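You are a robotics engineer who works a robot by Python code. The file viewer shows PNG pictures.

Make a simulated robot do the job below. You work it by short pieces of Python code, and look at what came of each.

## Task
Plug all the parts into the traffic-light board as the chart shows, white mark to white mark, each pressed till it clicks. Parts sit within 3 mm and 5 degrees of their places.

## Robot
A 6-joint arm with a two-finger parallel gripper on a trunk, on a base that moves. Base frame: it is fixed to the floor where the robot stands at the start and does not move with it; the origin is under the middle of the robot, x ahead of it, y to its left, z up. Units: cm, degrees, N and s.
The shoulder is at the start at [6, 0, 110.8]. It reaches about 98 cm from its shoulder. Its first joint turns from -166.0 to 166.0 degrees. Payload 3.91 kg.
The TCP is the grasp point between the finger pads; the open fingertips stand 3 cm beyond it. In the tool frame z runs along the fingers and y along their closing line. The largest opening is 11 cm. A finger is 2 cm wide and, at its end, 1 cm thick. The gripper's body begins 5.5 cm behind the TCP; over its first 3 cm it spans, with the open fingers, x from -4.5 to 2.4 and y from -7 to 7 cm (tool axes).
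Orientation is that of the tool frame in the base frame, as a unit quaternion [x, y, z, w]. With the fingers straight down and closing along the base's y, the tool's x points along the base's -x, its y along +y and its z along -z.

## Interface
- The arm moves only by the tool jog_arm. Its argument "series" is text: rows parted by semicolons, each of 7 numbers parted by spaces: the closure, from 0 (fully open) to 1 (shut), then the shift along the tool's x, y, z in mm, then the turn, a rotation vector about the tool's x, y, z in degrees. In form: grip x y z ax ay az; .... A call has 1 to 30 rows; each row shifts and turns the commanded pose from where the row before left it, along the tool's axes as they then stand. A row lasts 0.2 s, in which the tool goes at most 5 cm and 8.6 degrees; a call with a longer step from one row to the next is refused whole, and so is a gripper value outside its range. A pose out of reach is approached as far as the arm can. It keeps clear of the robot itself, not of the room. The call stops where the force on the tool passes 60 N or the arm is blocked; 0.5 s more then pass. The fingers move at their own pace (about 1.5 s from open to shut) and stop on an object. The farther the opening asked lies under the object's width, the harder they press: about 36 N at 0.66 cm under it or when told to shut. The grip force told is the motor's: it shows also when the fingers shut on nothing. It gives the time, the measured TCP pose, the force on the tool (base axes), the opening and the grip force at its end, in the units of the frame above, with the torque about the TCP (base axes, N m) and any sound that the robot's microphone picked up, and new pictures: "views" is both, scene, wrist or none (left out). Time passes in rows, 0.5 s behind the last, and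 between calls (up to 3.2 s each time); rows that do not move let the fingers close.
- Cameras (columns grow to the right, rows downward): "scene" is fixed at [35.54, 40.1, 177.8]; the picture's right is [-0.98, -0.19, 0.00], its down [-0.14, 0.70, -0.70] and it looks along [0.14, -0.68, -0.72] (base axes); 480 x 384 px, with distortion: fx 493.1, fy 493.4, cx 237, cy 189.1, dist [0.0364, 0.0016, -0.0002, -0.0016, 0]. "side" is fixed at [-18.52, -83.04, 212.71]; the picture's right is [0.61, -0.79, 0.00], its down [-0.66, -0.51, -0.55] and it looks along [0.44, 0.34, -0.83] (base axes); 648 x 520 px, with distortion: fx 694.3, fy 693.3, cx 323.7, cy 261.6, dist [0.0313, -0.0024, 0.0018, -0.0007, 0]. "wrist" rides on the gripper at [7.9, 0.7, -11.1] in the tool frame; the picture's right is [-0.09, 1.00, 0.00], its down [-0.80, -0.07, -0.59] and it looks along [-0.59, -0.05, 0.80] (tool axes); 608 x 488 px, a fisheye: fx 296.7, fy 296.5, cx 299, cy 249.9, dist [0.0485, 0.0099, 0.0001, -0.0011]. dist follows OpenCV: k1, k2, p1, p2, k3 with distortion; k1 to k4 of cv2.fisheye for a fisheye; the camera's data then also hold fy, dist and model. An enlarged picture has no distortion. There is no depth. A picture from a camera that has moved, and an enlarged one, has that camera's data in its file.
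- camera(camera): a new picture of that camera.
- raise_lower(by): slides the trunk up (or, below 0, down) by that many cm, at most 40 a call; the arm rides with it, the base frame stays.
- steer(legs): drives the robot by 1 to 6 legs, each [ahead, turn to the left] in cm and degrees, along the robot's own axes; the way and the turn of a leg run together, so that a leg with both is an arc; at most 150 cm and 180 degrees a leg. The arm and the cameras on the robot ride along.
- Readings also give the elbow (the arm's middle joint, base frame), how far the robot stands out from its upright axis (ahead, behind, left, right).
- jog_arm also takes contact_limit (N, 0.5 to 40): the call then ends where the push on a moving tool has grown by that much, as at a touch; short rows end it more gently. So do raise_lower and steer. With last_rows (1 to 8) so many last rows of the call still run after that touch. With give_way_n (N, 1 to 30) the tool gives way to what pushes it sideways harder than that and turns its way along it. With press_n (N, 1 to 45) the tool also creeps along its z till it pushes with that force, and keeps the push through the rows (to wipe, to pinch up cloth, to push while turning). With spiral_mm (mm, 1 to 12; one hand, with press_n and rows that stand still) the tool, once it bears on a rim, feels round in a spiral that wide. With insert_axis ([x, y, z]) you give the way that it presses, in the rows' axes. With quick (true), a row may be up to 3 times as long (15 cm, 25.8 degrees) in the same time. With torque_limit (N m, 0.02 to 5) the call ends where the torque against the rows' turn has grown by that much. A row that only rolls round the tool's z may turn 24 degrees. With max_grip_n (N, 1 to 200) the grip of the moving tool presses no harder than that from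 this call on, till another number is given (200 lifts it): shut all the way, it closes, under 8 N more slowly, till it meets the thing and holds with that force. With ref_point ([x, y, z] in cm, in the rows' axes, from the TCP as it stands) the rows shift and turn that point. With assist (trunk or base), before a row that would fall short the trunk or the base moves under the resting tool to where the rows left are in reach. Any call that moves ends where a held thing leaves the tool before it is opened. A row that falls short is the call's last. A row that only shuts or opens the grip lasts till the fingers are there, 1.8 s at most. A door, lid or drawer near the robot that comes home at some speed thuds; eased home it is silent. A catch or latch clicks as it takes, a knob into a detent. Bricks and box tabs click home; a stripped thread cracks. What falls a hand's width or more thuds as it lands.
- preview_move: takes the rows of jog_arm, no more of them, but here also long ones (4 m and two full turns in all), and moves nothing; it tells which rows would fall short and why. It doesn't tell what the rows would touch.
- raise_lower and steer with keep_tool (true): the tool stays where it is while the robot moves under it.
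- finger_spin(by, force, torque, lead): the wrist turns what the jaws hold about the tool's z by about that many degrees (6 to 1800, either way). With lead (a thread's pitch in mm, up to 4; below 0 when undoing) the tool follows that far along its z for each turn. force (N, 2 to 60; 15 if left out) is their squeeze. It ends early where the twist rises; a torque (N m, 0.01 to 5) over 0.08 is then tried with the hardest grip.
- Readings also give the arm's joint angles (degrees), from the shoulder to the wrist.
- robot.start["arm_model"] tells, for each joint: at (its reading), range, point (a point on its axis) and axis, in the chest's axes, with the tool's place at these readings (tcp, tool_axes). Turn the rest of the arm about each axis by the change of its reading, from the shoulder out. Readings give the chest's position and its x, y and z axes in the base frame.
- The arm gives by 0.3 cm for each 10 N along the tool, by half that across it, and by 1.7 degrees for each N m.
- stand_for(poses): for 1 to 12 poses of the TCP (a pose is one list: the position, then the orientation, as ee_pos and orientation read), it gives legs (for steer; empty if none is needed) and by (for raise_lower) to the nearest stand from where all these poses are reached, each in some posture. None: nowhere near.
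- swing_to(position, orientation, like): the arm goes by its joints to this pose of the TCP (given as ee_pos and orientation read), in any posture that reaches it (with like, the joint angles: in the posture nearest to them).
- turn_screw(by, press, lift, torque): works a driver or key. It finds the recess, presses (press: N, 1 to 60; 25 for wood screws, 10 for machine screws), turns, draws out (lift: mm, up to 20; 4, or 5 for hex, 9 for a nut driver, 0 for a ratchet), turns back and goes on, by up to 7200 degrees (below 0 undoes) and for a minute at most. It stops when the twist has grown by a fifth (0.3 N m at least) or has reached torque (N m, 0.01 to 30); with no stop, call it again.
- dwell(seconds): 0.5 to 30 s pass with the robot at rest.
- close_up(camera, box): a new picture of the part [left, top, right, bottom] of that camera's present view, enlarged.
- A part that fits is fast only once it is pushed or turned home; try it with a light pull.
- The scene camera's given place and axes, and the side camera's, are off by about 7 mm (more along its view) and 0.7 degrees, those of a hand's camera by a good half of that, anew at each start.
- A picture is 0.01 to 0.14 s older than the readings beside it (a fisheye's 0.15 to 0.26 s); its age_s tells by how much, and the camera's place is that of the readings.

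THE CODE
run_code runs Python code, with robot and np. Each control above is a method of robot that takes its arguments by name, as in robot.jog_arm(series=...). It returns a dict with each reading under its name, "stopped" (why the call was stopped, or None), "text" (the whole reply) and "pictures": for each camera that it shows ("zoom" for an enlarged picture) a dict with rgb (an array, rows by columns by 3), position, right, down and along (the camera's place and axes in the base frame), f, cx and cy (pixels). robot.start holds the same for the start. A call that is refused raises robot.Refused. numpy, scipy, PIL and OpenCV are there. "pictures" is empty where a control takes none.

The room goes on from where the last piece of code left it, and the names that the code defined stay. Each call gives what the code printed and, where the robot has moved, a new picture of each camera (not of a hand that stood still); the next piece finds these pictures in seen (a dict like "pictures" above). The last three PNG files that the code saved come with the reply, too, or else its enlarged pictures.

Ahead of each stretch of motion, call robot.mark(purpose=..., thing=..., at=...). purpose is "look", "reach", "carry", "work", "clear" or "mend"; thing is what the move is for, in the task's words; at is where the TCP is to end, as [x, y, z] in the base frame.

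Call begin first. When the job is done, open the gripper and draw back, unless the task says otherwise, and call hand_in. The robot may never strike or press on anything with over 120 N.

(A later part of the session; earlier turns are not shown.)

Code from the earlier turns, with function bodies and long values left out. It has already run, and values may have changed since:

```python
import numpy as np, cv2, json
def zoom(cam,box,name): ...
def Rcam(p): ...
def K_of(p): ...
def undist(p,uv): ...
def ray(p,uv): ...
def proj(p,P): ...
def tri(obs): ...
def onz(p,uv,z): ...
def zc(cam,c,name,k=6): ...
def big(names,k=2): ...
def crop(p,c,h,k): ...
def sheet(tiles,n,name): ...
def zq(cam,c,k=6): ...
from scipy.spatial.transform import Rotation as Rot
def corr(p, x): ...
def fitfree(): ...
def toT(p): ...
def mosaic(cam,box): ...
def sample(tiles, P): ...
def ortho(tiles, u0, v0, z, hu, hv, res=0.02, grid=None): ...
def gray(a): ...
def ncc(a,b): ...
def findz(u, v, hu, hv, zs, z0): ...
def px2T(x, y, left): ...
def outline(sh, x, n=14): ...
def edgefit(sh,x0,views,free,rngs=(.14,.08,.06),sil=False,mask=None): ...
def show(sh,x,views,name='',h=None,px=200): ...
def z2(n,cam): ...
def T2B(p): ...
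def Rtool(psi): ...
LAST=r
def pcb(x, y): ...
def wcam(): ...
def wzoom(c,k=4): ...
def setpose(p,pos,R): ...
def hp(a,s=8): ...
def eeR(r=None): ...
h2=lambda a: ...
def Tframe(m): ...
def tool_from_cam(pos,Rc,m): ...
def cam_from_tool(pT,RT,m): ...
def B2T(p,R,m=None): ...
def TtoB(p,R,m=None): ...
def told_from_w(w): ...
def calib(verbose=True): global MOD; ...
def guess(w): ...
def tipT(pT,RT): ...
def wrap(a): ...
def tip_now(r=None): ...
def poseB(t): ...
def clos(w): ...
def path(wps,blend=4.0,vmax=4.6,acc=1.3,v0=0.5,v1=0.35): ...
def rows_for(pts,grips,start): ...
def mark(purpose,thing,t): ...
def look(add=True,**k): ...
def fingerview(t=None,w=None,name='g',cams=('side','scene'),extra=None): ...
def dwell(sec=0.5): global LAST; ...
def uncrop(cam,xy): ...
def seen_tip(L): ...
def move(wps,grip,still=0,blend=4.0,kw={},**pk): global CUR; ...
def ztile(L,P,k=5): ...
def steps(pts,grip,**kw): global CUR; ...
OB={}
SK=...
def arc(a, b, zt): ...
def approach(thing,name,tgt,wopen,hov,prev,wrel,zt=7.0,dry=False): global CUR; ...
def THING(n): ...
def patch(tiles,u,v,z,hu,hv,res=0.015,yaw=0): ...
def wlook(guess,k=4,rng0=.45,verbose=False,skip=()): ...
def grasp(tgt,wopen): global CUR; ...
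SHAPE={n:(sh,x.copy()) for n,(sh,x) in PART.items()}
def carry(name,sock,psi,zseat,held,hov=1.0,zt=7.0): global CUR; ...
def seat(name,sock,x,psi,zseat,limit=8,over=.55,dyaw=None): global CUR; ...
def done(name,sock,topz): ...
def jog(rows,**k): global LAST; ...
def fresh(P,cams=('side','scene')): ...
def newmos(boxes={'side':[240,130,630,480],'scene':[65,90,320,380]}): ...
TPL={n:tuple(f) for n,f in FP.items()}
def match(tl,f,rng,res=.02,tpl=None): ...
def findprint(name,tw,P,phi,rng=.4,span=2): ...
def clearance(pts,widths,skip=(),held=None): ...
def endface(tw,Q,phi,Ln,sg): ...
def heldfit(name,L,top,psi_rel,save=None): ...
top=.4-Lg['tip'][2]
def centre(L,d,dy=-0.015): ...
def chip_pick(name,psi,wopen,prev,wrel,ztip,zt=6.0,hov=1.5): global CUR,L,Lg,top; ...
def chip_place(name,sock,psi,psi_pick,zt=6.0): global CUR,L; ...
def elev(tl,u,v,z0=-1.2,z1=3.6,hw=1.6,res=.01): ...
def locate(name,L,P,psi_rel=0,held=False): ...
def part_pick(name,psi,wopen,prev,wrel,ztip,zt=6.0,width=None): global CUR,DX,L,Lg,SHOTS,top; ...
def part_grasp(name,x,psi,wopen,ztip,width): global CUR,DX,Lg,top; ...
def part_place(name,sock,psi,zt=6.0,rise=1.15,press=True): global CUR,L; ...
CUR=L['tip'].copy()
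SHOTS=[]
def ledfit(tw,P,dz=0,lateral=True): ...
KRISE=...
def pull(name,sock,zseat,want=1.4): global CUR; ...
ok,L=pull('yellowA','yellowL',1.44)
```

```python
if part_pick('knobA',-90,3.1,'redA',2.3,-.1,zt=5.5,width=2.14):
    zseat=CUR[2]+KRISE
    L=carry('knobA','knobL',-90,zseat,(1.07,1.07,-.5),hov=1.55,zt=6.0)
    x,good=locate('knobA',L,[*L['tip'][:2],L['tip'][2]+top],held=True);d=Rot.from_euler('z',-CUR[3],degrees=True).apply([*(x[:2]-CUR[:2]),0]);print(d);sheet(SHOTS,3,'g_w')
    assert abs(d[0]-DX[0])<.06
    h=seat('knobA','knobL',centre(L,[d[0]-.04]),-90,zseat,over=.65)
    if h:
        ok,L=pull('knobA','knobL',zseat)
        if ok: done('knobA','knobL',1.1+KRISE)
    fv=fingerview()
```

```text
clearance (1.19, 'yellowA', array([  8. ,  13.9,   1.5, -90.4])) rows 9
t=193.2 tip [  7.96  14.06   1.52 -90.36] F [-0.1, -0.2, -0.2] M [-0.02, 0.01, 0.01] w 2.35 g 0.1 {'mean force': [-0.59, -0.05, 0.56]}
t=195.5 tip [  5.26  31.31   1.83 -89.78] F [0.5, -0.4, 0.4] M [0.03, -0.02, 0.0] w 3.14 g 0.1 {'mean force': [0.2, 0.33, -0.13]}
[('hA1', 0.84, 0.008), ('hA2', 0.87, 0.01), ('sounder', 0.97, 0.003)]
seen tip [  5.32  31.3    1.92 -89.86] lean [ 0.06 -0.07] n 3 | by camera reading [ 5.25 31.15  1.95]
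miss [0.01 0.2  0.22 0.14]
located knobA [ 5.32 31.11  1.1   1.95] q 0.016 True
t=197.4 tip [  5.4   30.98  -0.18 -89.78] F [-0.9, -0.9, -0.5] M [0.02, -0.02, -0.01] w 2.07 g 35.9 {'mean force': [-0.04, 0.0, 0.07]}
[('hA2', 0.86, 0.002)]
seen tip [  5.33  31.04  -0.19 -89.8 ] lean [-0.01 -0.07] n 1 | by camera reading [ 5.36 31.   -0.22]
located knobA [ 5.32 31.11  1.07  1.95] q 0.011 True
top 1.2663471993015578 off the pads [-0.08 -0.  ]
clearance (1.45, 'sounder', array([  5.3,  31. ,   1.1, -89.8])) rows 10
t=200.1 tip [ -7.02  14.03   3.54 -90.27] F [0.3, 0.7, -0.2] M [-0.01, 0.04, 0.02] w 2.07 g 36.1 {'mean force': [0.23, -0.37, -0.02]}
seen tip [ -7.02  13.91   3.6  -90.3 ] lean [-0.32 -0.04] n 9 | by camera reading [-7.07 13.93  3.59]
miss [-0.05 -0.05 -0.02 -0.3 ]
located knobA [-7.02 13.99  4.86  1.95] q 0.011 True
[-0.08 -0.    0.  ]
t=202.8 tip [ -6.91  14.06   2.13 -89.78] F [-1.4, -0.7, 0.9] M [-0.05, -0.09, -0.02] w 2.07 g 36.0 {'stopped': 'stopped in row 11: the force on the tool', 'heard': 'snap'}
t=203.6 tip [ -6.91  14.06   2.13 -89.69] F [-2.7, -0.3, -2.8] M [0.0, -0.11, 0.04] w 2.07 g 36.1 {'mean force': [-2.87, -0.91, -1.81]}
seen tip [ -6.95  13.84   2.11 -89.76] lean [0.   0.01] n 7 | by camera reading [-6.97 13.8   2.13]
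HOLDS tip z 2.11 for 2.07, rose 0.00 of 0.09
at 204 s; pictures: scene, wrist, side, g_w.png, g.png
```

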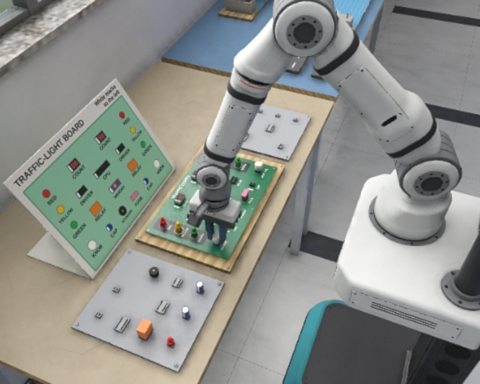

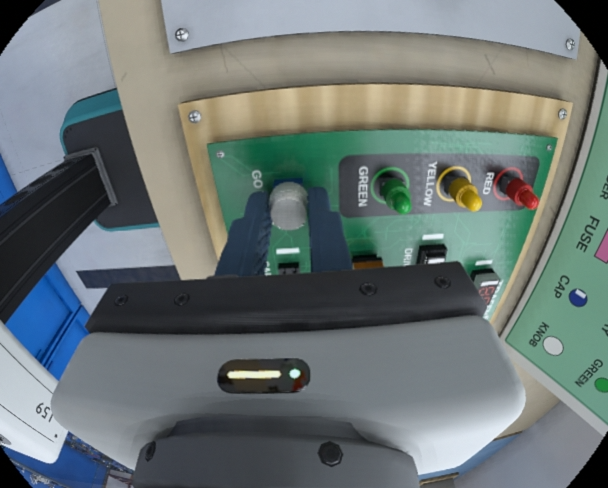

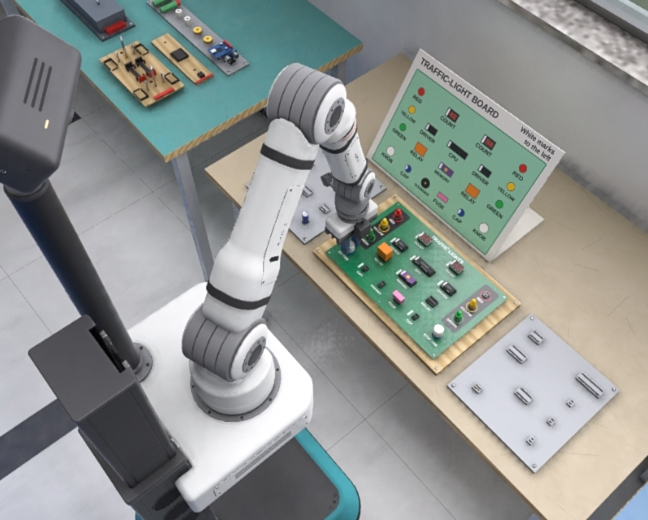

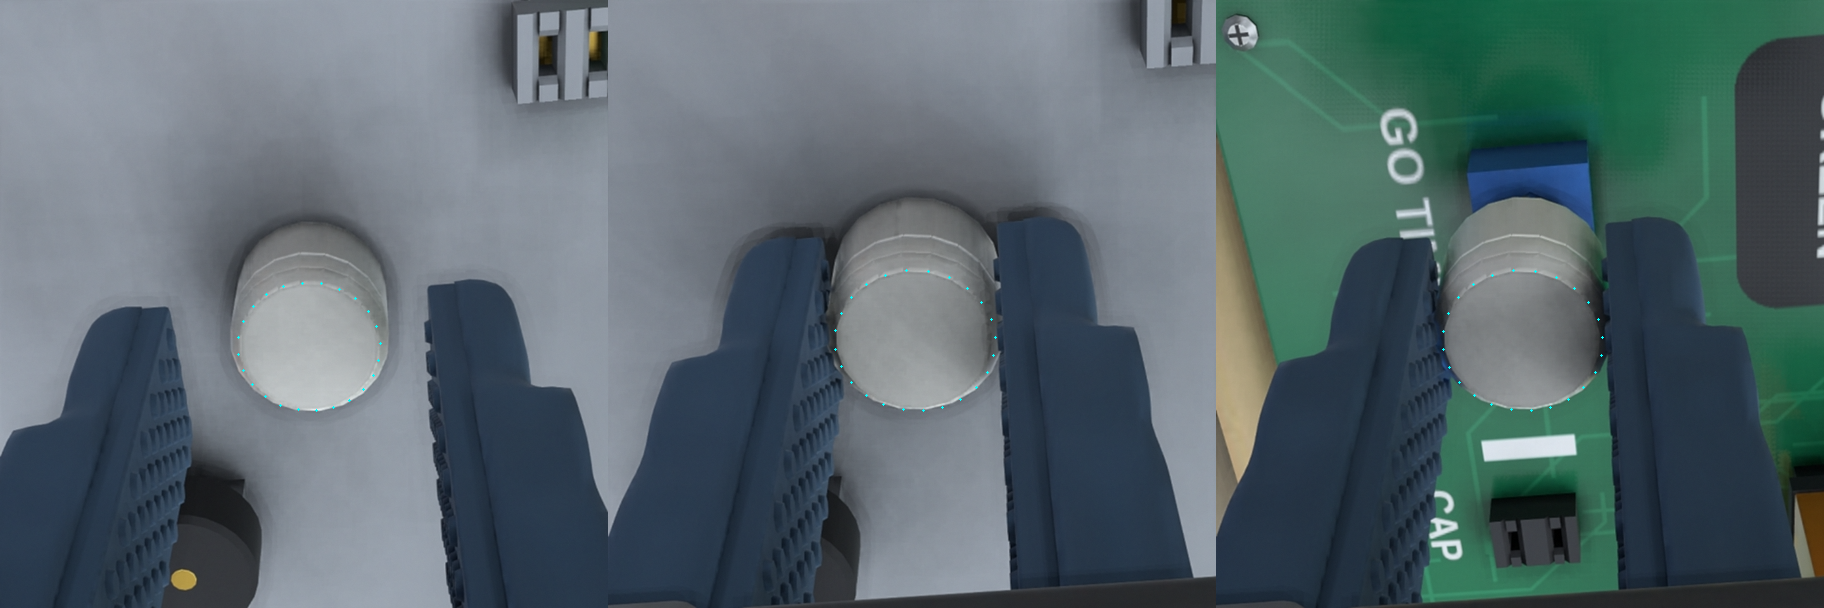

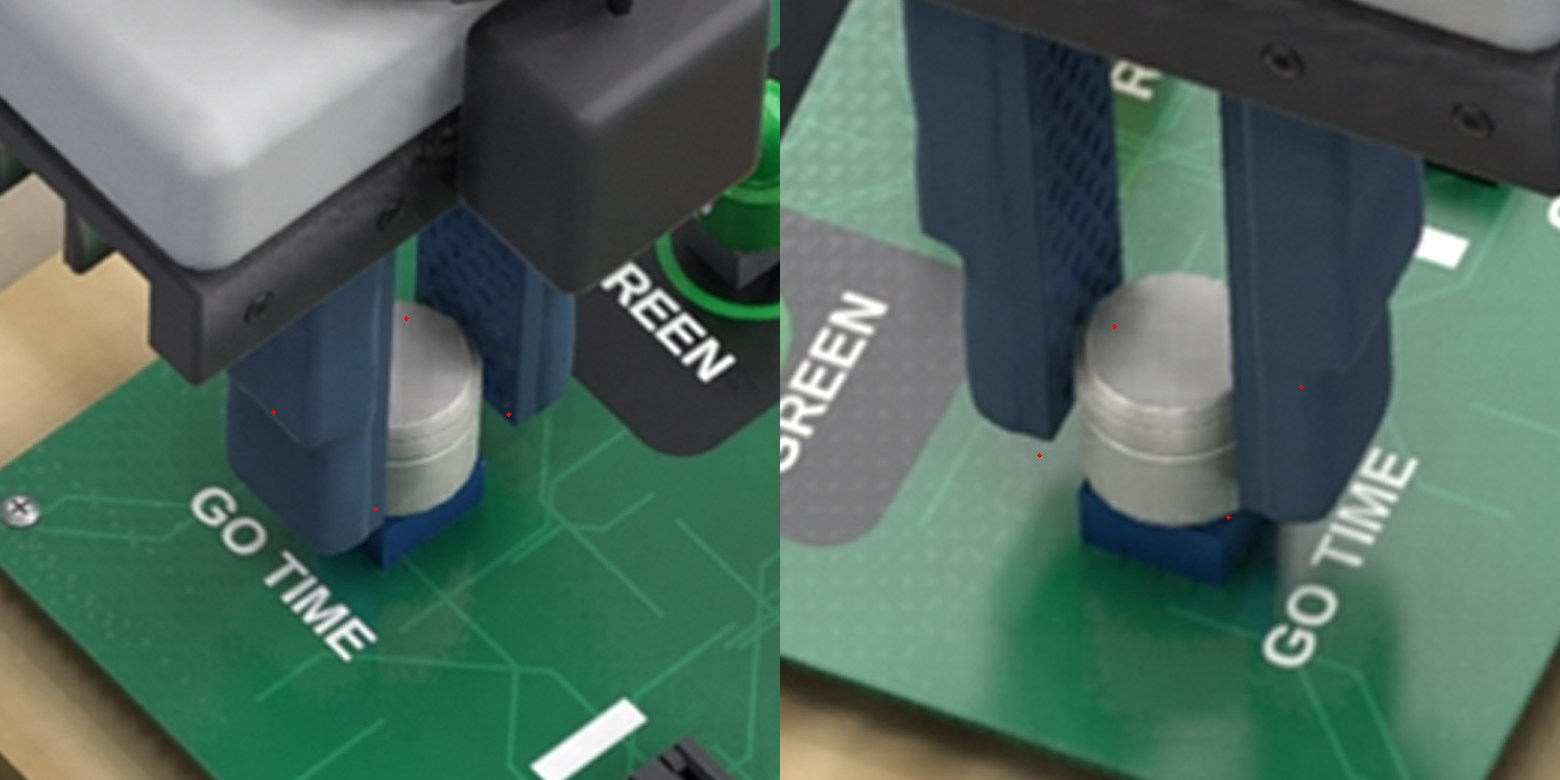

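```python
centre.__defaults__=(0.0,);OB['sounder'][2]=1.24
if part_pick('sounder',-90,3.2,'knobA',2.9,.33,zt=5.8,width=2.25): print(part_place('sounder','sounder',-90,zt=6.5,rise=1.15))
```

```text
clearance (2.61, 'greenA', array([ -5.4,  15.9,   5.5, -89.8])) rows 9
t=204.4 tip [ -6.86  14.07   2.19 -89.69] F [-1.3, -0.2, 0.4] M [0.05, 0.0, -0.04] w 2.86 g 0.0 {'mean force': [-1.06, -0.92, -0.87]}
t=206.7 tip [  3.11  27.56   1.9  -90.27] F [-0.6, -0.4, 0.0] M [0.01, 0.01, 0.0] w 3.16 g 0.0 {'mean force': [0.2, 0.13, -0.14]}
[('TL_c', 0.74, 0.011), ('TL_d', 0.92, 0.014), ('hA2', 0.9, 0.021), ('sounder', 0.99, 0.012)]
seen tip [  3.16  27.5    1.84 -90.27] lean [-0.13 -0.03] n 4 | by camera reading [ 3.07 27.32  1.87]
miss [ 0.16  0.1   0.   -0.27]
located sounder [ 2.99 27.4   1.24  2.25] q 0.985 True
t=208.3 tip [  2.95  27.52   0.42 -89.78] F [-0.2, 0.3, -0.7] M [-0.05, -0.03, -0.01] w 2.11 g 36.0 {'mean force': [0.07, 0.22, -0.23]}
[('TL_c', 0.73, 0.016), ('TL_d', 0.9, 0.011), ('hA2', 0.89, 0.018)]
seen tip [  2.93  27.37   0.34 -89.75] lean [-0.13 -0.13] n 3 | by camera reading [ 2.94 27.28  0.31]
located sounder [ 2.92 27.42  1.27  2.25] q 0.981 True
top 0.9247427361184783 off the pads [-0.05 -0.01]
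clearance (1.33, 'relayB', array([ -4.3,  10.4,   6.5, -89.9])) rows 12
t=211.4 tip [ -7.6    2.69   2.47 -90.27] F [0.2, 0.6, -0.5] M [0.0, -0.02, -0.03] w 2.11 g 36.4 {'mean force': [-0.06, 0.11, -0.09]}
seen tip [ -7.57   2.59   2.43 -90.28] lean [-0.13  0.12] n 8 | by camera reading [-7.58  2.54  2.5 ]
miss [-0.03  0.   -0.04 -0.28]
located sounder [-7.58  2.64  3.35  2.25] q 0.982 True
off the pads now [-0.05 -0.01]
t=213.4 tip [ -7.58   2.67   1.5  -89.69] F [-0.8, -0.4, 2.6] M [0.01, 0.13, 0.01] w 2.11 g 35.6 {'stopped': 'stopped in row 7: the force on the tool ', 'heard': 'snap'}
t=214.3 tip [ -7.58   2.67   1.51 -89.69] F [-0.4, 0.3, -6.5] M [-0.01, 0.09, 0.01] w 2.11 g 36.1 {'mean force': [0.02, 0.02, -4.89]}
seen tip [ -7.57   2.53   1.5  -89.73] lean [-0.35  0.09] n 8 | by camera reading [-7.59  2.46  1.56]
HOLDS tip z 1.50 for 1.47, rose 0.01 of 0.16
True
at 214 s; pictures: scene, wrist, side, g_w.png, g.png
```

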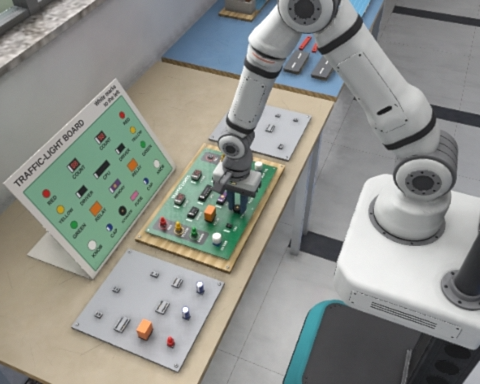

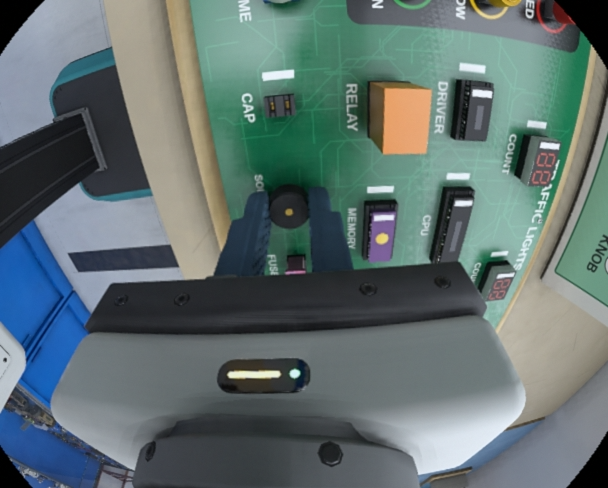

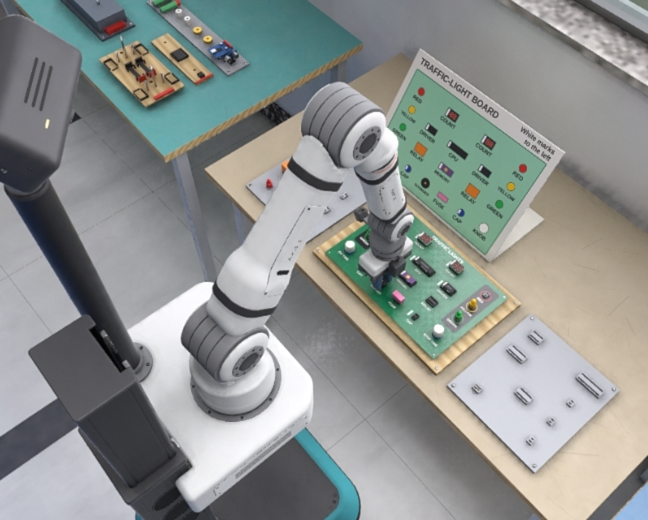

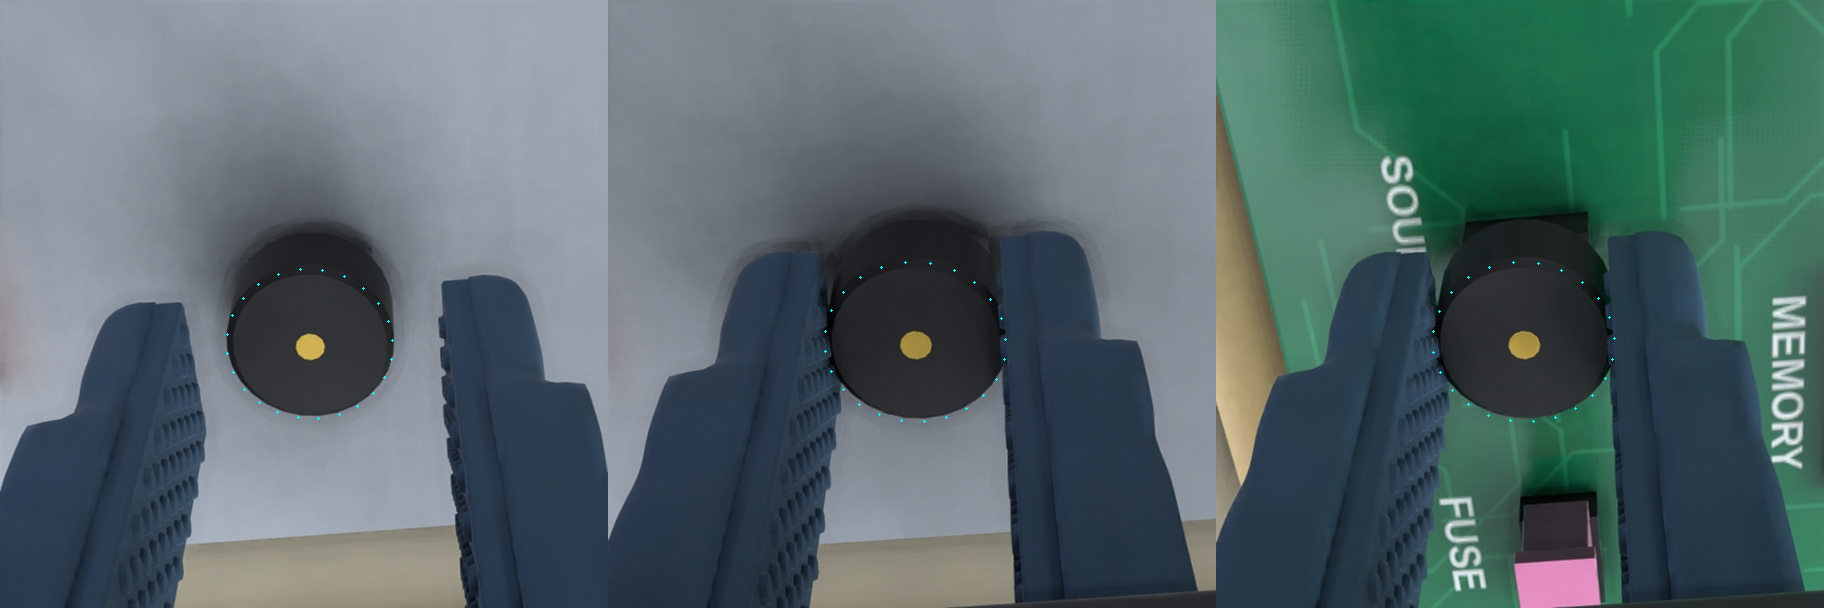

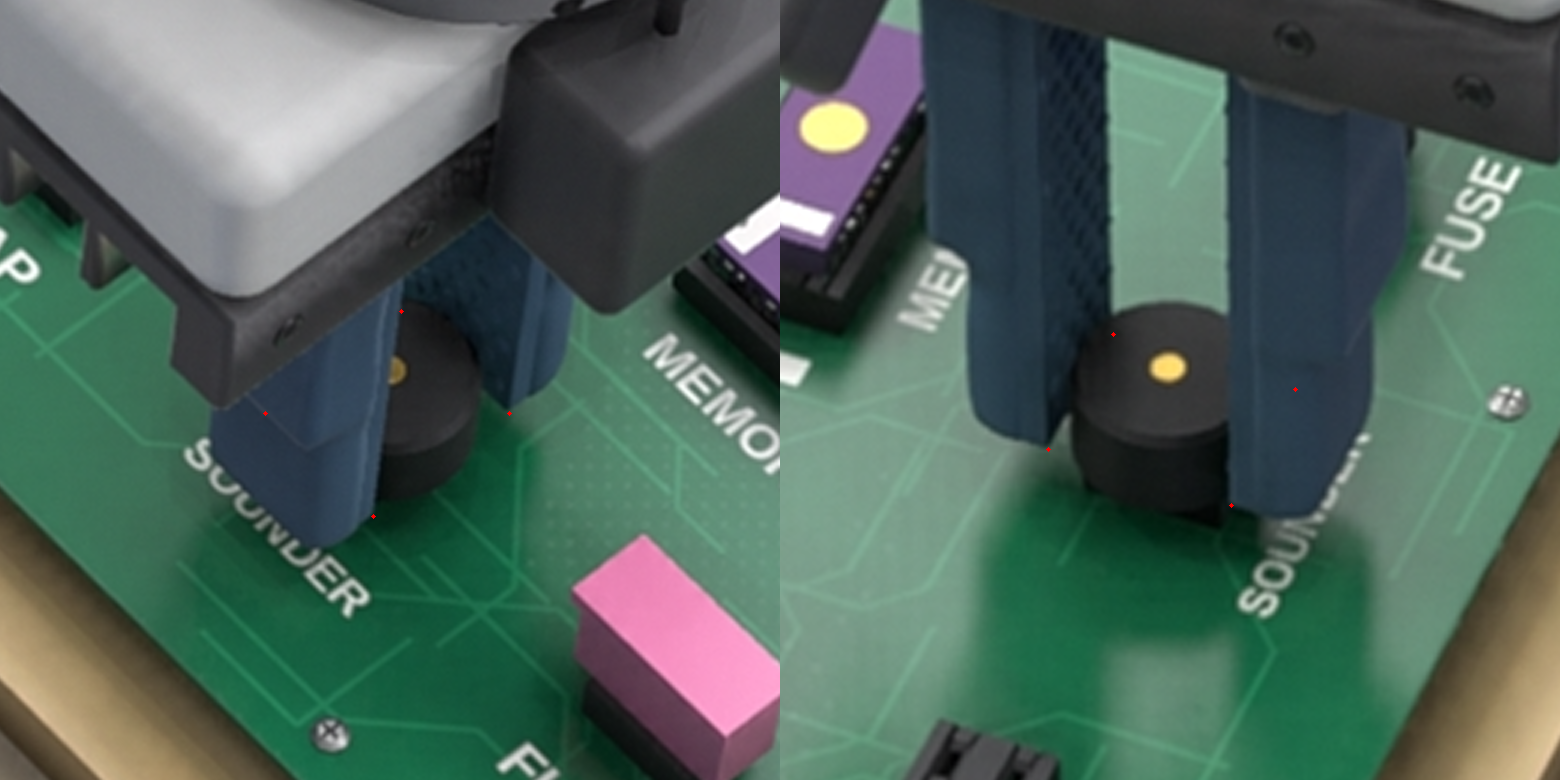

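```python
def pull(name,sock,zseat,want=1.8):
    global CUR
    z0=LAST['ee_pos'][2];f0=LAST.get('mean force',LAST['force'])[2];tot=0;c=.29 if SK[sock][0]<-5 else .4
    for k in range(3):
        dz=np.clip((f0+want)*c,.5,3.5);tot+=dz
        r=jog('1 0 0 %.2f 0 0 0; 1 0 0 0 0 0 0; 1 0 0 0 0 0 0; 1 0 0 0 0 0 0'%-dz);f0=r['mean force'][2]
        if f0<-1 or r.get('heard') or r['ee_pos'][2]-z0>=.04: break
    L=look(skip=(name,),add=False);ok=f0<-1 and abs(L['tip'][2]-zseat)<.1 and not r.get('heard') and r['ee_pos'][2]-z0<.04
    print('HOLDS' if ok else 'CHECK','tip z %.2f for %.2f, rose %.2f of %.2f'%(L['tip'][2],zseat,r['ee_pos'][2]-z0,tot/10));CUR=L['tip']+[0,0,-f0*.03,0];return ok,L
if part_pick('capB',-90,2.6,'sounder',3.0,.7,zt=5.8,width=1.58): print(part_place('capB','capL',-90,zt=6.3,rise=1.15))
```

```text
clearance (1.98, 's_memory', array([ -7.6,   2.5,   1.7, -89.7])) rows 10
t=215.5 tip [ -7.56   2.66   1.48 -89.69] F [0.0, 0.0, -0.8] M [-0.02, 0.0, -0.01] w 3.01 g 0.1 {'mean force': [-0.58, 0.39, 0.25]}
t=218.0 tip [ -9.11  27.61   3.34 -89.69] F [-0.4, 0.0, -0.3] M [0.0, 0.03, 0.03] w 2.6 g 0.0 {'mean force': [0.09, 0.19, -0.25]}
seen tip [ -9.02  27.44   3.31 -89.75] lean [-0.26 -0.06] n 5 | by camera reading [-9.02 27.41  3.49]
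miss [-0.04  0.03  0.09  0.25]
located capB [-9.   27.42  2.62  1.58] q 0.794 False
NOT WHERE EXPECTED
at 218 s; pictures: scene, wrist, side, g_w.png
```

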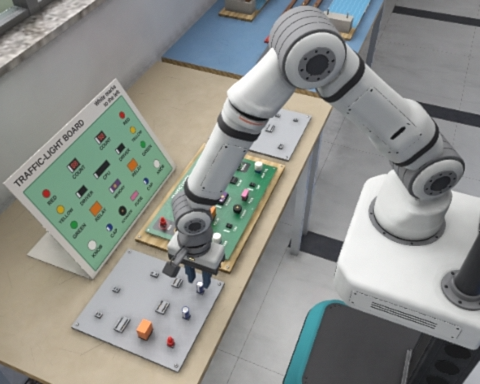

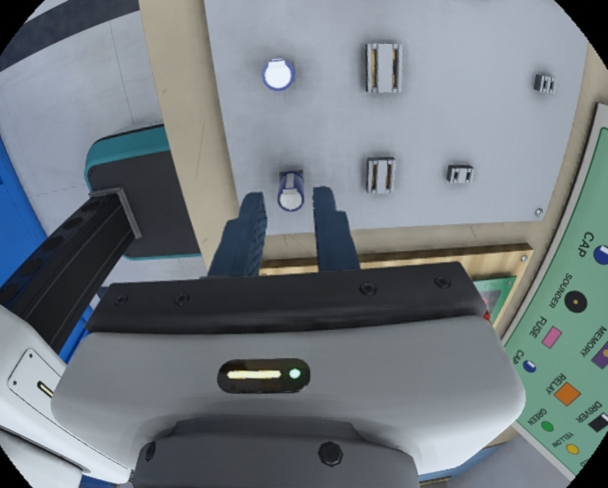

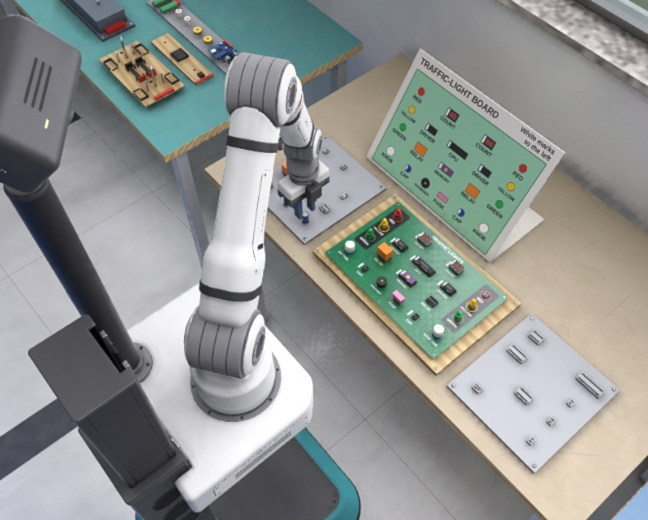

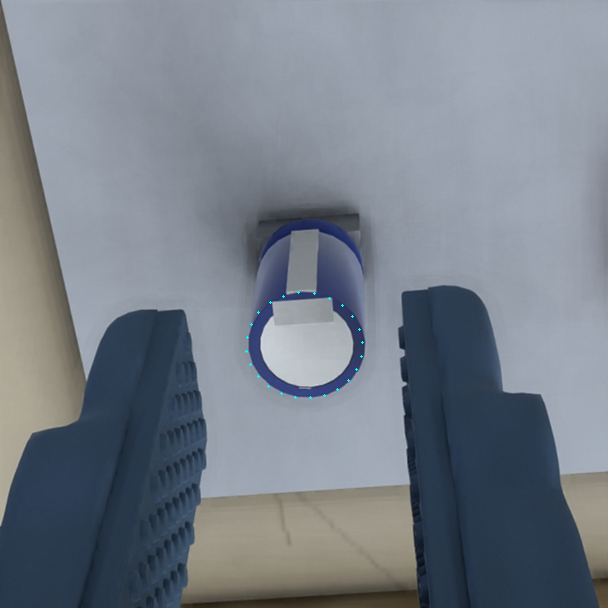

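```python
for n in ('capA','capB'): TPL.pop(n);SHAPE[n][1][2]=2.6
SHOTS=[];x,good=locate('capB',L,SHAPE['capB'][1][:3])
if good and np.linalg.norm(x[:2]-SHAPE['capB'][1][:2])<.1:
    print(part_grasp('capB',x,-90,2.6,.7,1.58))
```

```text
located capB [-8.97 27.41  2.6   1.58] q 0.003 True
t=220.0 tip [ -8.98  27.55   0.74 -90.11] F [-0.4, 0.5, 0.9] M [0.02, -0.03, 0.0] w 1.43 g 35.7 {'mean force': [-0.1, 0.06, 0.13]}
[('TL_d', 0.83, 0.001), ('B_a', 0.76, 0.008), ('hA2', 0.96, 0.022), ('capA', 0.89, 0.019)]
seen tip [ -8.99  27.44   0.64 -90.26] lean [-0.31 -0.01] n 4 | by camera reading [-8.98 27.38  0.72]
located capB [-9.14 27.43  2.6   1.58] q 0.016 True
top 1.9638191456034257 off the pads [ 0.02 -0.15]
True
at 220 s; pictures: scene, wrist, side, g_w.png
```

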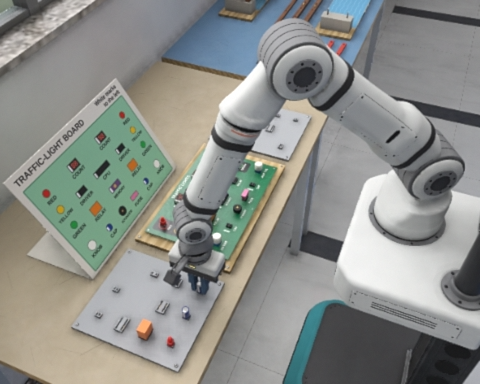

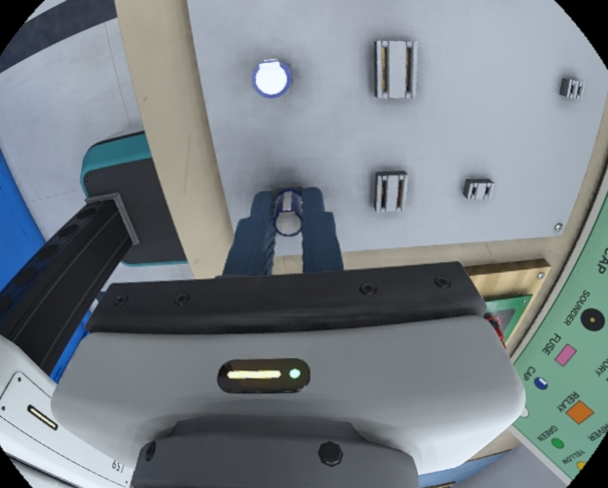

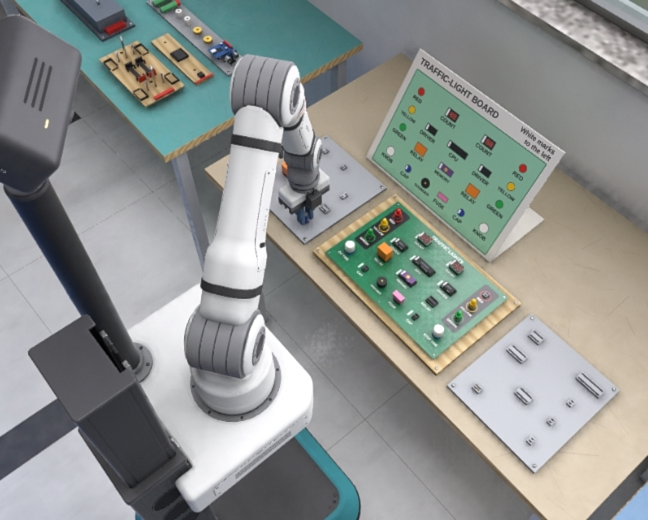

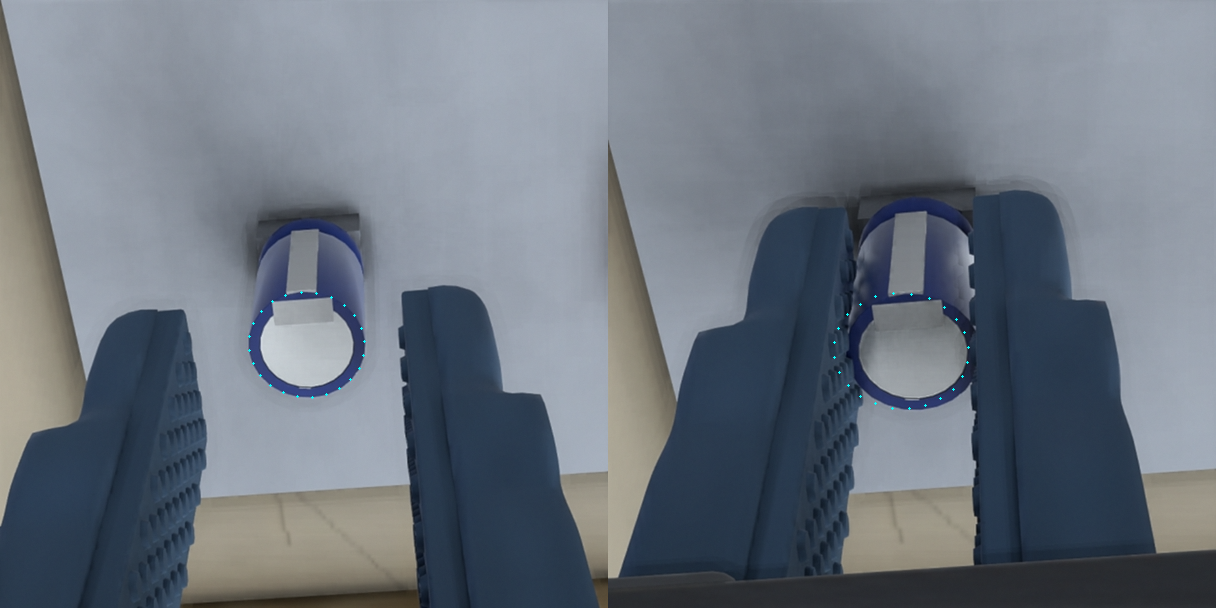

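```python
print(part_place('capB','capL',-90,zt=6.3,rise=1.15))
```

```text
clearance (1.66, 'knobA', array([ -7.8,  11.7,   6.2, -90.1])) rows 10
t=222.5 tip [ -7.57   7.93   2.81 -89.69] F [0.8, 1.7, -0.8] M [0.01, 0.0, 0.0] w 1.43 g 36.2 {'mean force': [0.59, -0.46, -0.35]}
seen tip [ -7.5    7.84   2.74 -89.68] lean [-0.17 -0.08] n 7 | by camera reading [-7.63  7.93  2.78]
miss [ 0.05 -0.13 -0.04  0.32]
located capB [-7.51  7.79  4.71  1.58] q 0.007 True
off the pads now [ 0.04 -0.01]
t=224.4 tip [ -7.49   7.98   1.77 -90.11] F [0.1, -0.5, 1.4] M [0.04, 0.01, -0.02] w 1.43 g 35.8 {'stopped': 'stopped in row 7: the force on the tool ', 'heard': 'snap'}
t=225.3 tip [ -7.49   7.99   1.77 -90.27] F [-2.1, -4.4, -0.9] M [-0.03, -0.01, 0.0] w 1.43 g 36.2 {'mean force': [-1.78, -4.5, -1.68]}
seen tip [ -7.56   7.99   1.8  -90.25] lean [-0.17 -0.14] n 7 | by camera reading [-7.66  7.94  1.88]
HOLDS tip z 1.80 for 1.79, rose 0.00 of 0.09
True
at 225 s; pictures: scene, wrist, side, g_w.png, g.png
```

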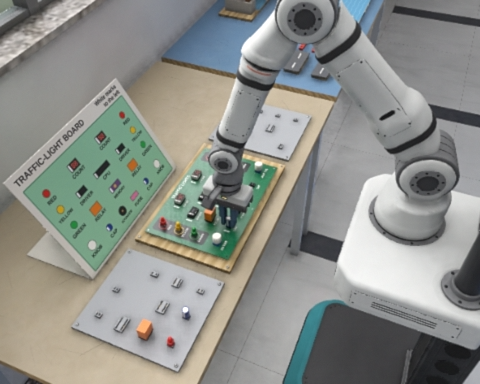

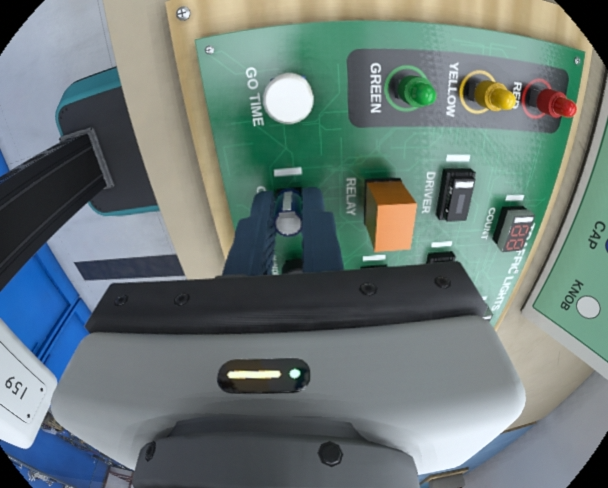

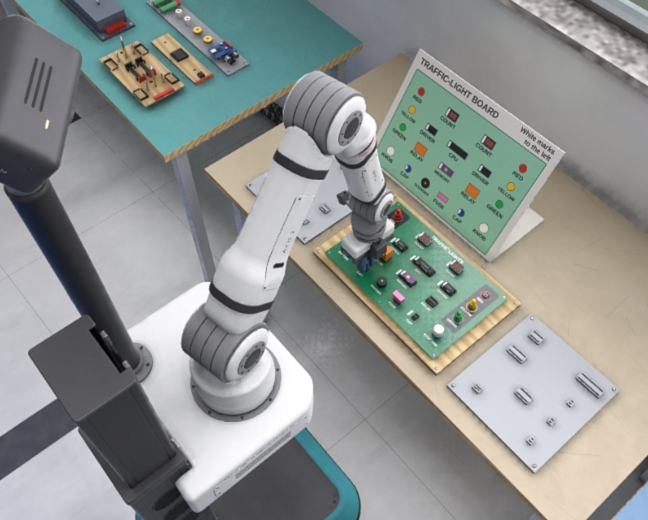

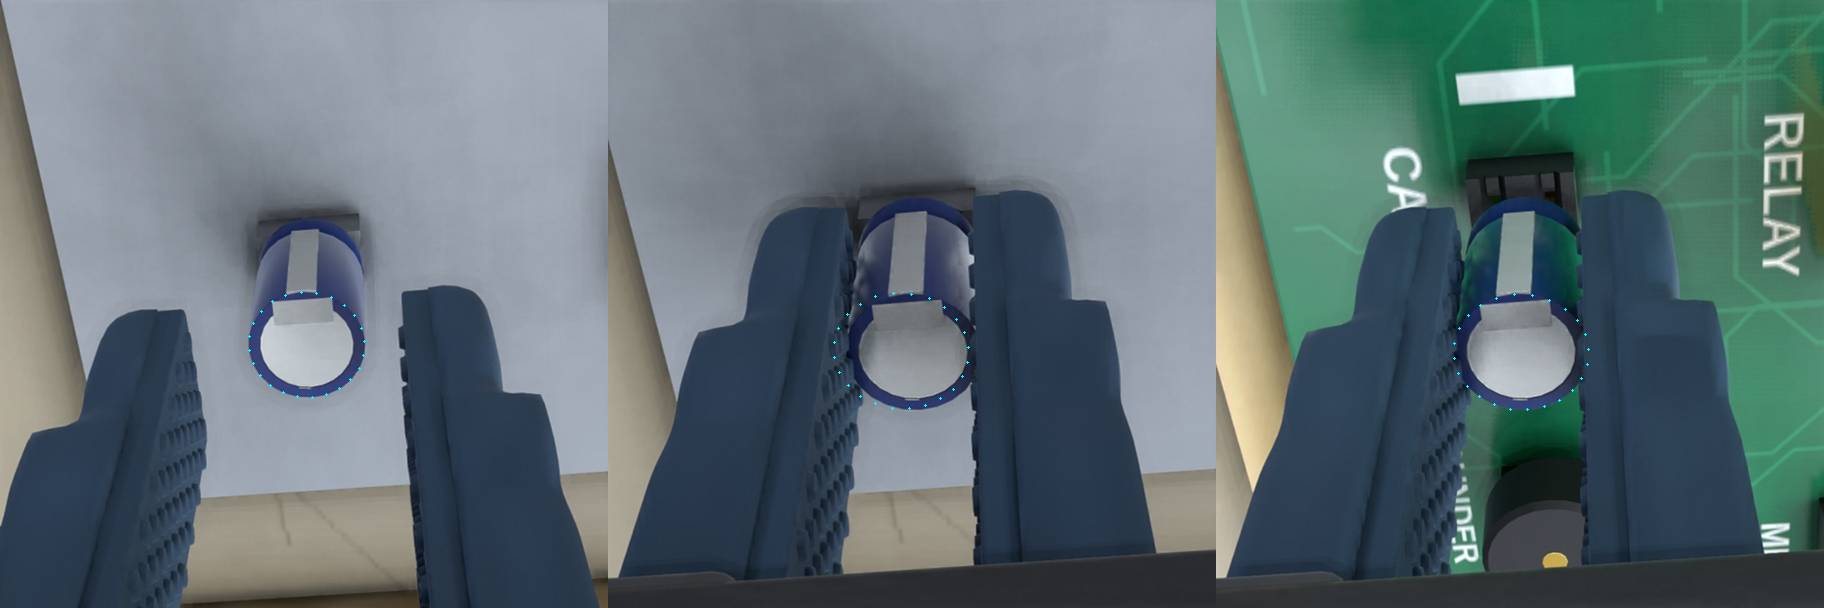

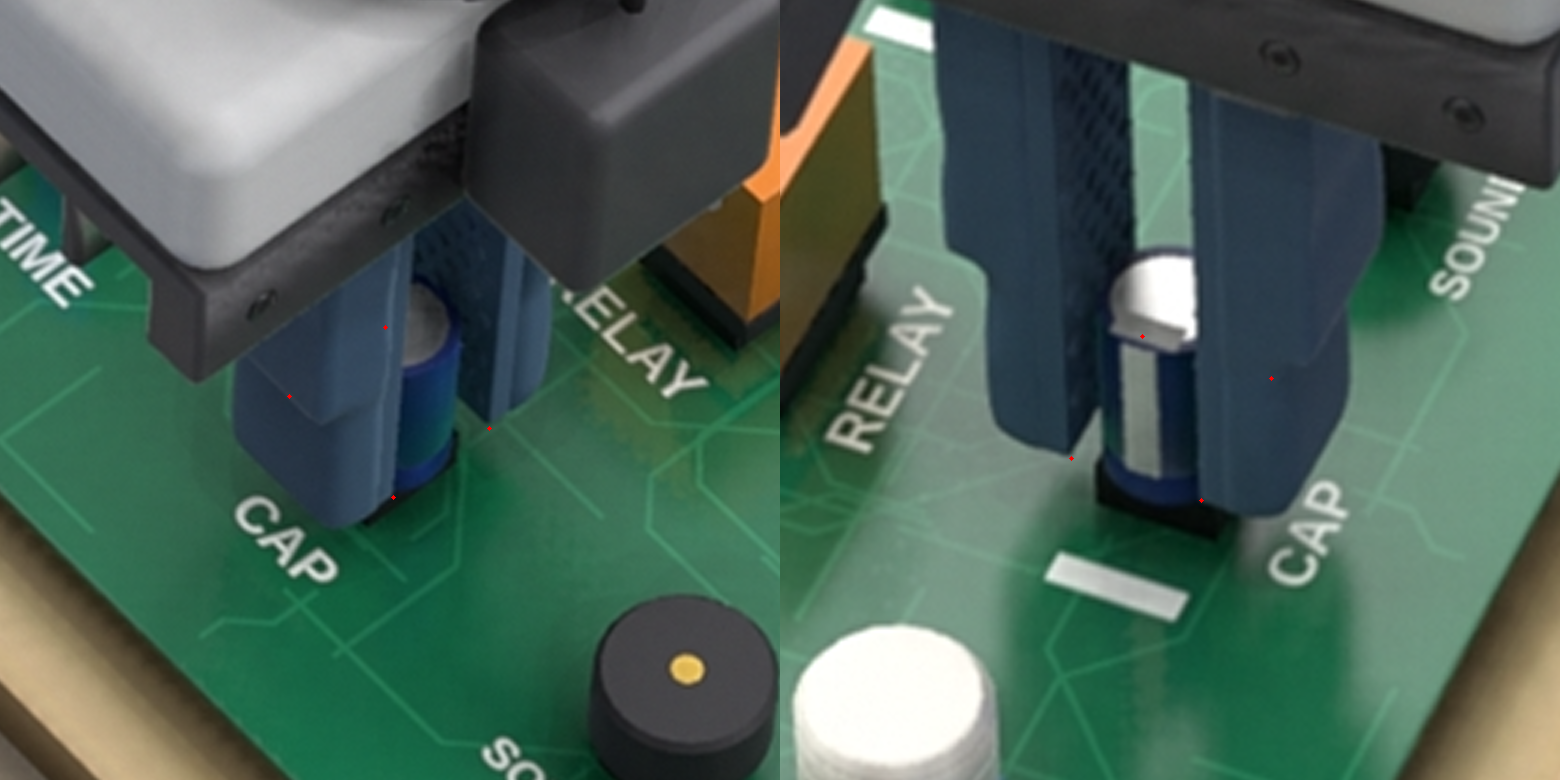

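```python
if part_pick('relayA',-90,3.1,'capB',2.4,.9,zt=6.2,width=2.0): print(part_place('relayA','relayR',-90,zt=7.6,rise=1.15))
```

```text
clearance (1.64, 'relayB', array([ -7.6,   8. ,   1.9, -90.3])) rows 12
t=226.3 tip [ -7.48   7.98   1.75 -90.11] F [-0.1, 0.3, -0.6] M [0.0, 0.0, 0.02] w 2.45 g 0.1 {'mean force': [-0.26, 0.14, 0.35]}
t=229.4 tip [ -3.01  41.52   3.78 -90.11] F [-0.3, 0.1, -1.1] M [0.0, 0.03, 0.03] w 3.16 g 0.1 {'mean force': [0.29, -0.15, 0.15]}
[('TL_a', 0.88, 0.016), ('TL_b', 0.87, 0.005), ('hA1', 0.94, 0.061), ('hA2', 0.81, 0.012)]
seen tip [ -2.93  41.52   3.88 -90.14] lean [-0.05 -0.22] n 3 | by camera reading [-3.09 41.48  3.82]
miss [ 0.05  0.15  0.17 -0.14]
located relayA [-2.99 41.36  3.11 -0.27  2.79  1.98] q 0.010 True
t=231.6 tip [ -2.91  41.43   0.87 -90.11] F [-0.8, 0.5, 1.0] M [-0.02, -0.01, -0.01] w 1.86 g 35.9 {'mean force': [0.4, 0.51, -0.1]}
[('TL_a', 0.87, 0.023), ('TL_b', 0.84, 0.012), ('hA1', 0.96, 0.058)]
seen tip [ -2.97  41.36   0.88 -90.15] lean [-0.11 -0.24] n 3 | by camera reading [-2.99 41.3   0.86]
located relayA [-3.   41.35  3.12 -0.38  2.79  1.98] q 0.015 True
top 2.241852035131977 off the pads [ 0.01 -0.03]
clearance (1.85, 'relayB', array([ -2.5,   9.6,   7.6, -90.1])) rows 17
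t=235.5 tip [ -2.06  -7.41   2.97 -90.11] F [0.4, 0.1, 0.5] M [0.0, -0.01, 0.02] w 1.86 g 35.6 {'mean force': [-0.15, -0.15, -0.32]}
seen tip [ -2.02  -7.6    2.85 -90.24] lean [-0.17 -0.17] n 8 | by camera reading [-2.03 -7.64  3.06]
miss [ 0.15 -0.01 -0.17 -0.24]
located relayA [-2.05 -7.6   5.09 -0.1   2.79  1.98] q 0.004 True
off the pads now [-0.   -0.03]
t=237.4 tip [ -2.21  -7.44   2.1  -89.78] F [-1.2, 0.1, -2.4] M [-0.02, -0.01, 0.01] w 1.86 g 36.0 {'stopped': 'stopped in row 7: the force on the tool ', 'heard': 'snap'}
t=238.3 tip [ -2.22  -7.45   2.1  -89.69] F [-1.1, 0.9, -2.1] M [0.01, 0.0, 0.04] w 1.86 g 35.5 {'mean force': [-1.03, 0.19, -2.74]}
seen tip [ -2.18  -7.57   2.06 -89.74] lean [-0.1  -0.24] n 7 | by camera reading [-2.18 -7.54  2.07]
HOLDS tip z 2.06 for 2.02, rose 0.00 of 0.05
True
at 238 s; pictures: scene, wrist, side, g_w.png, g.png
```

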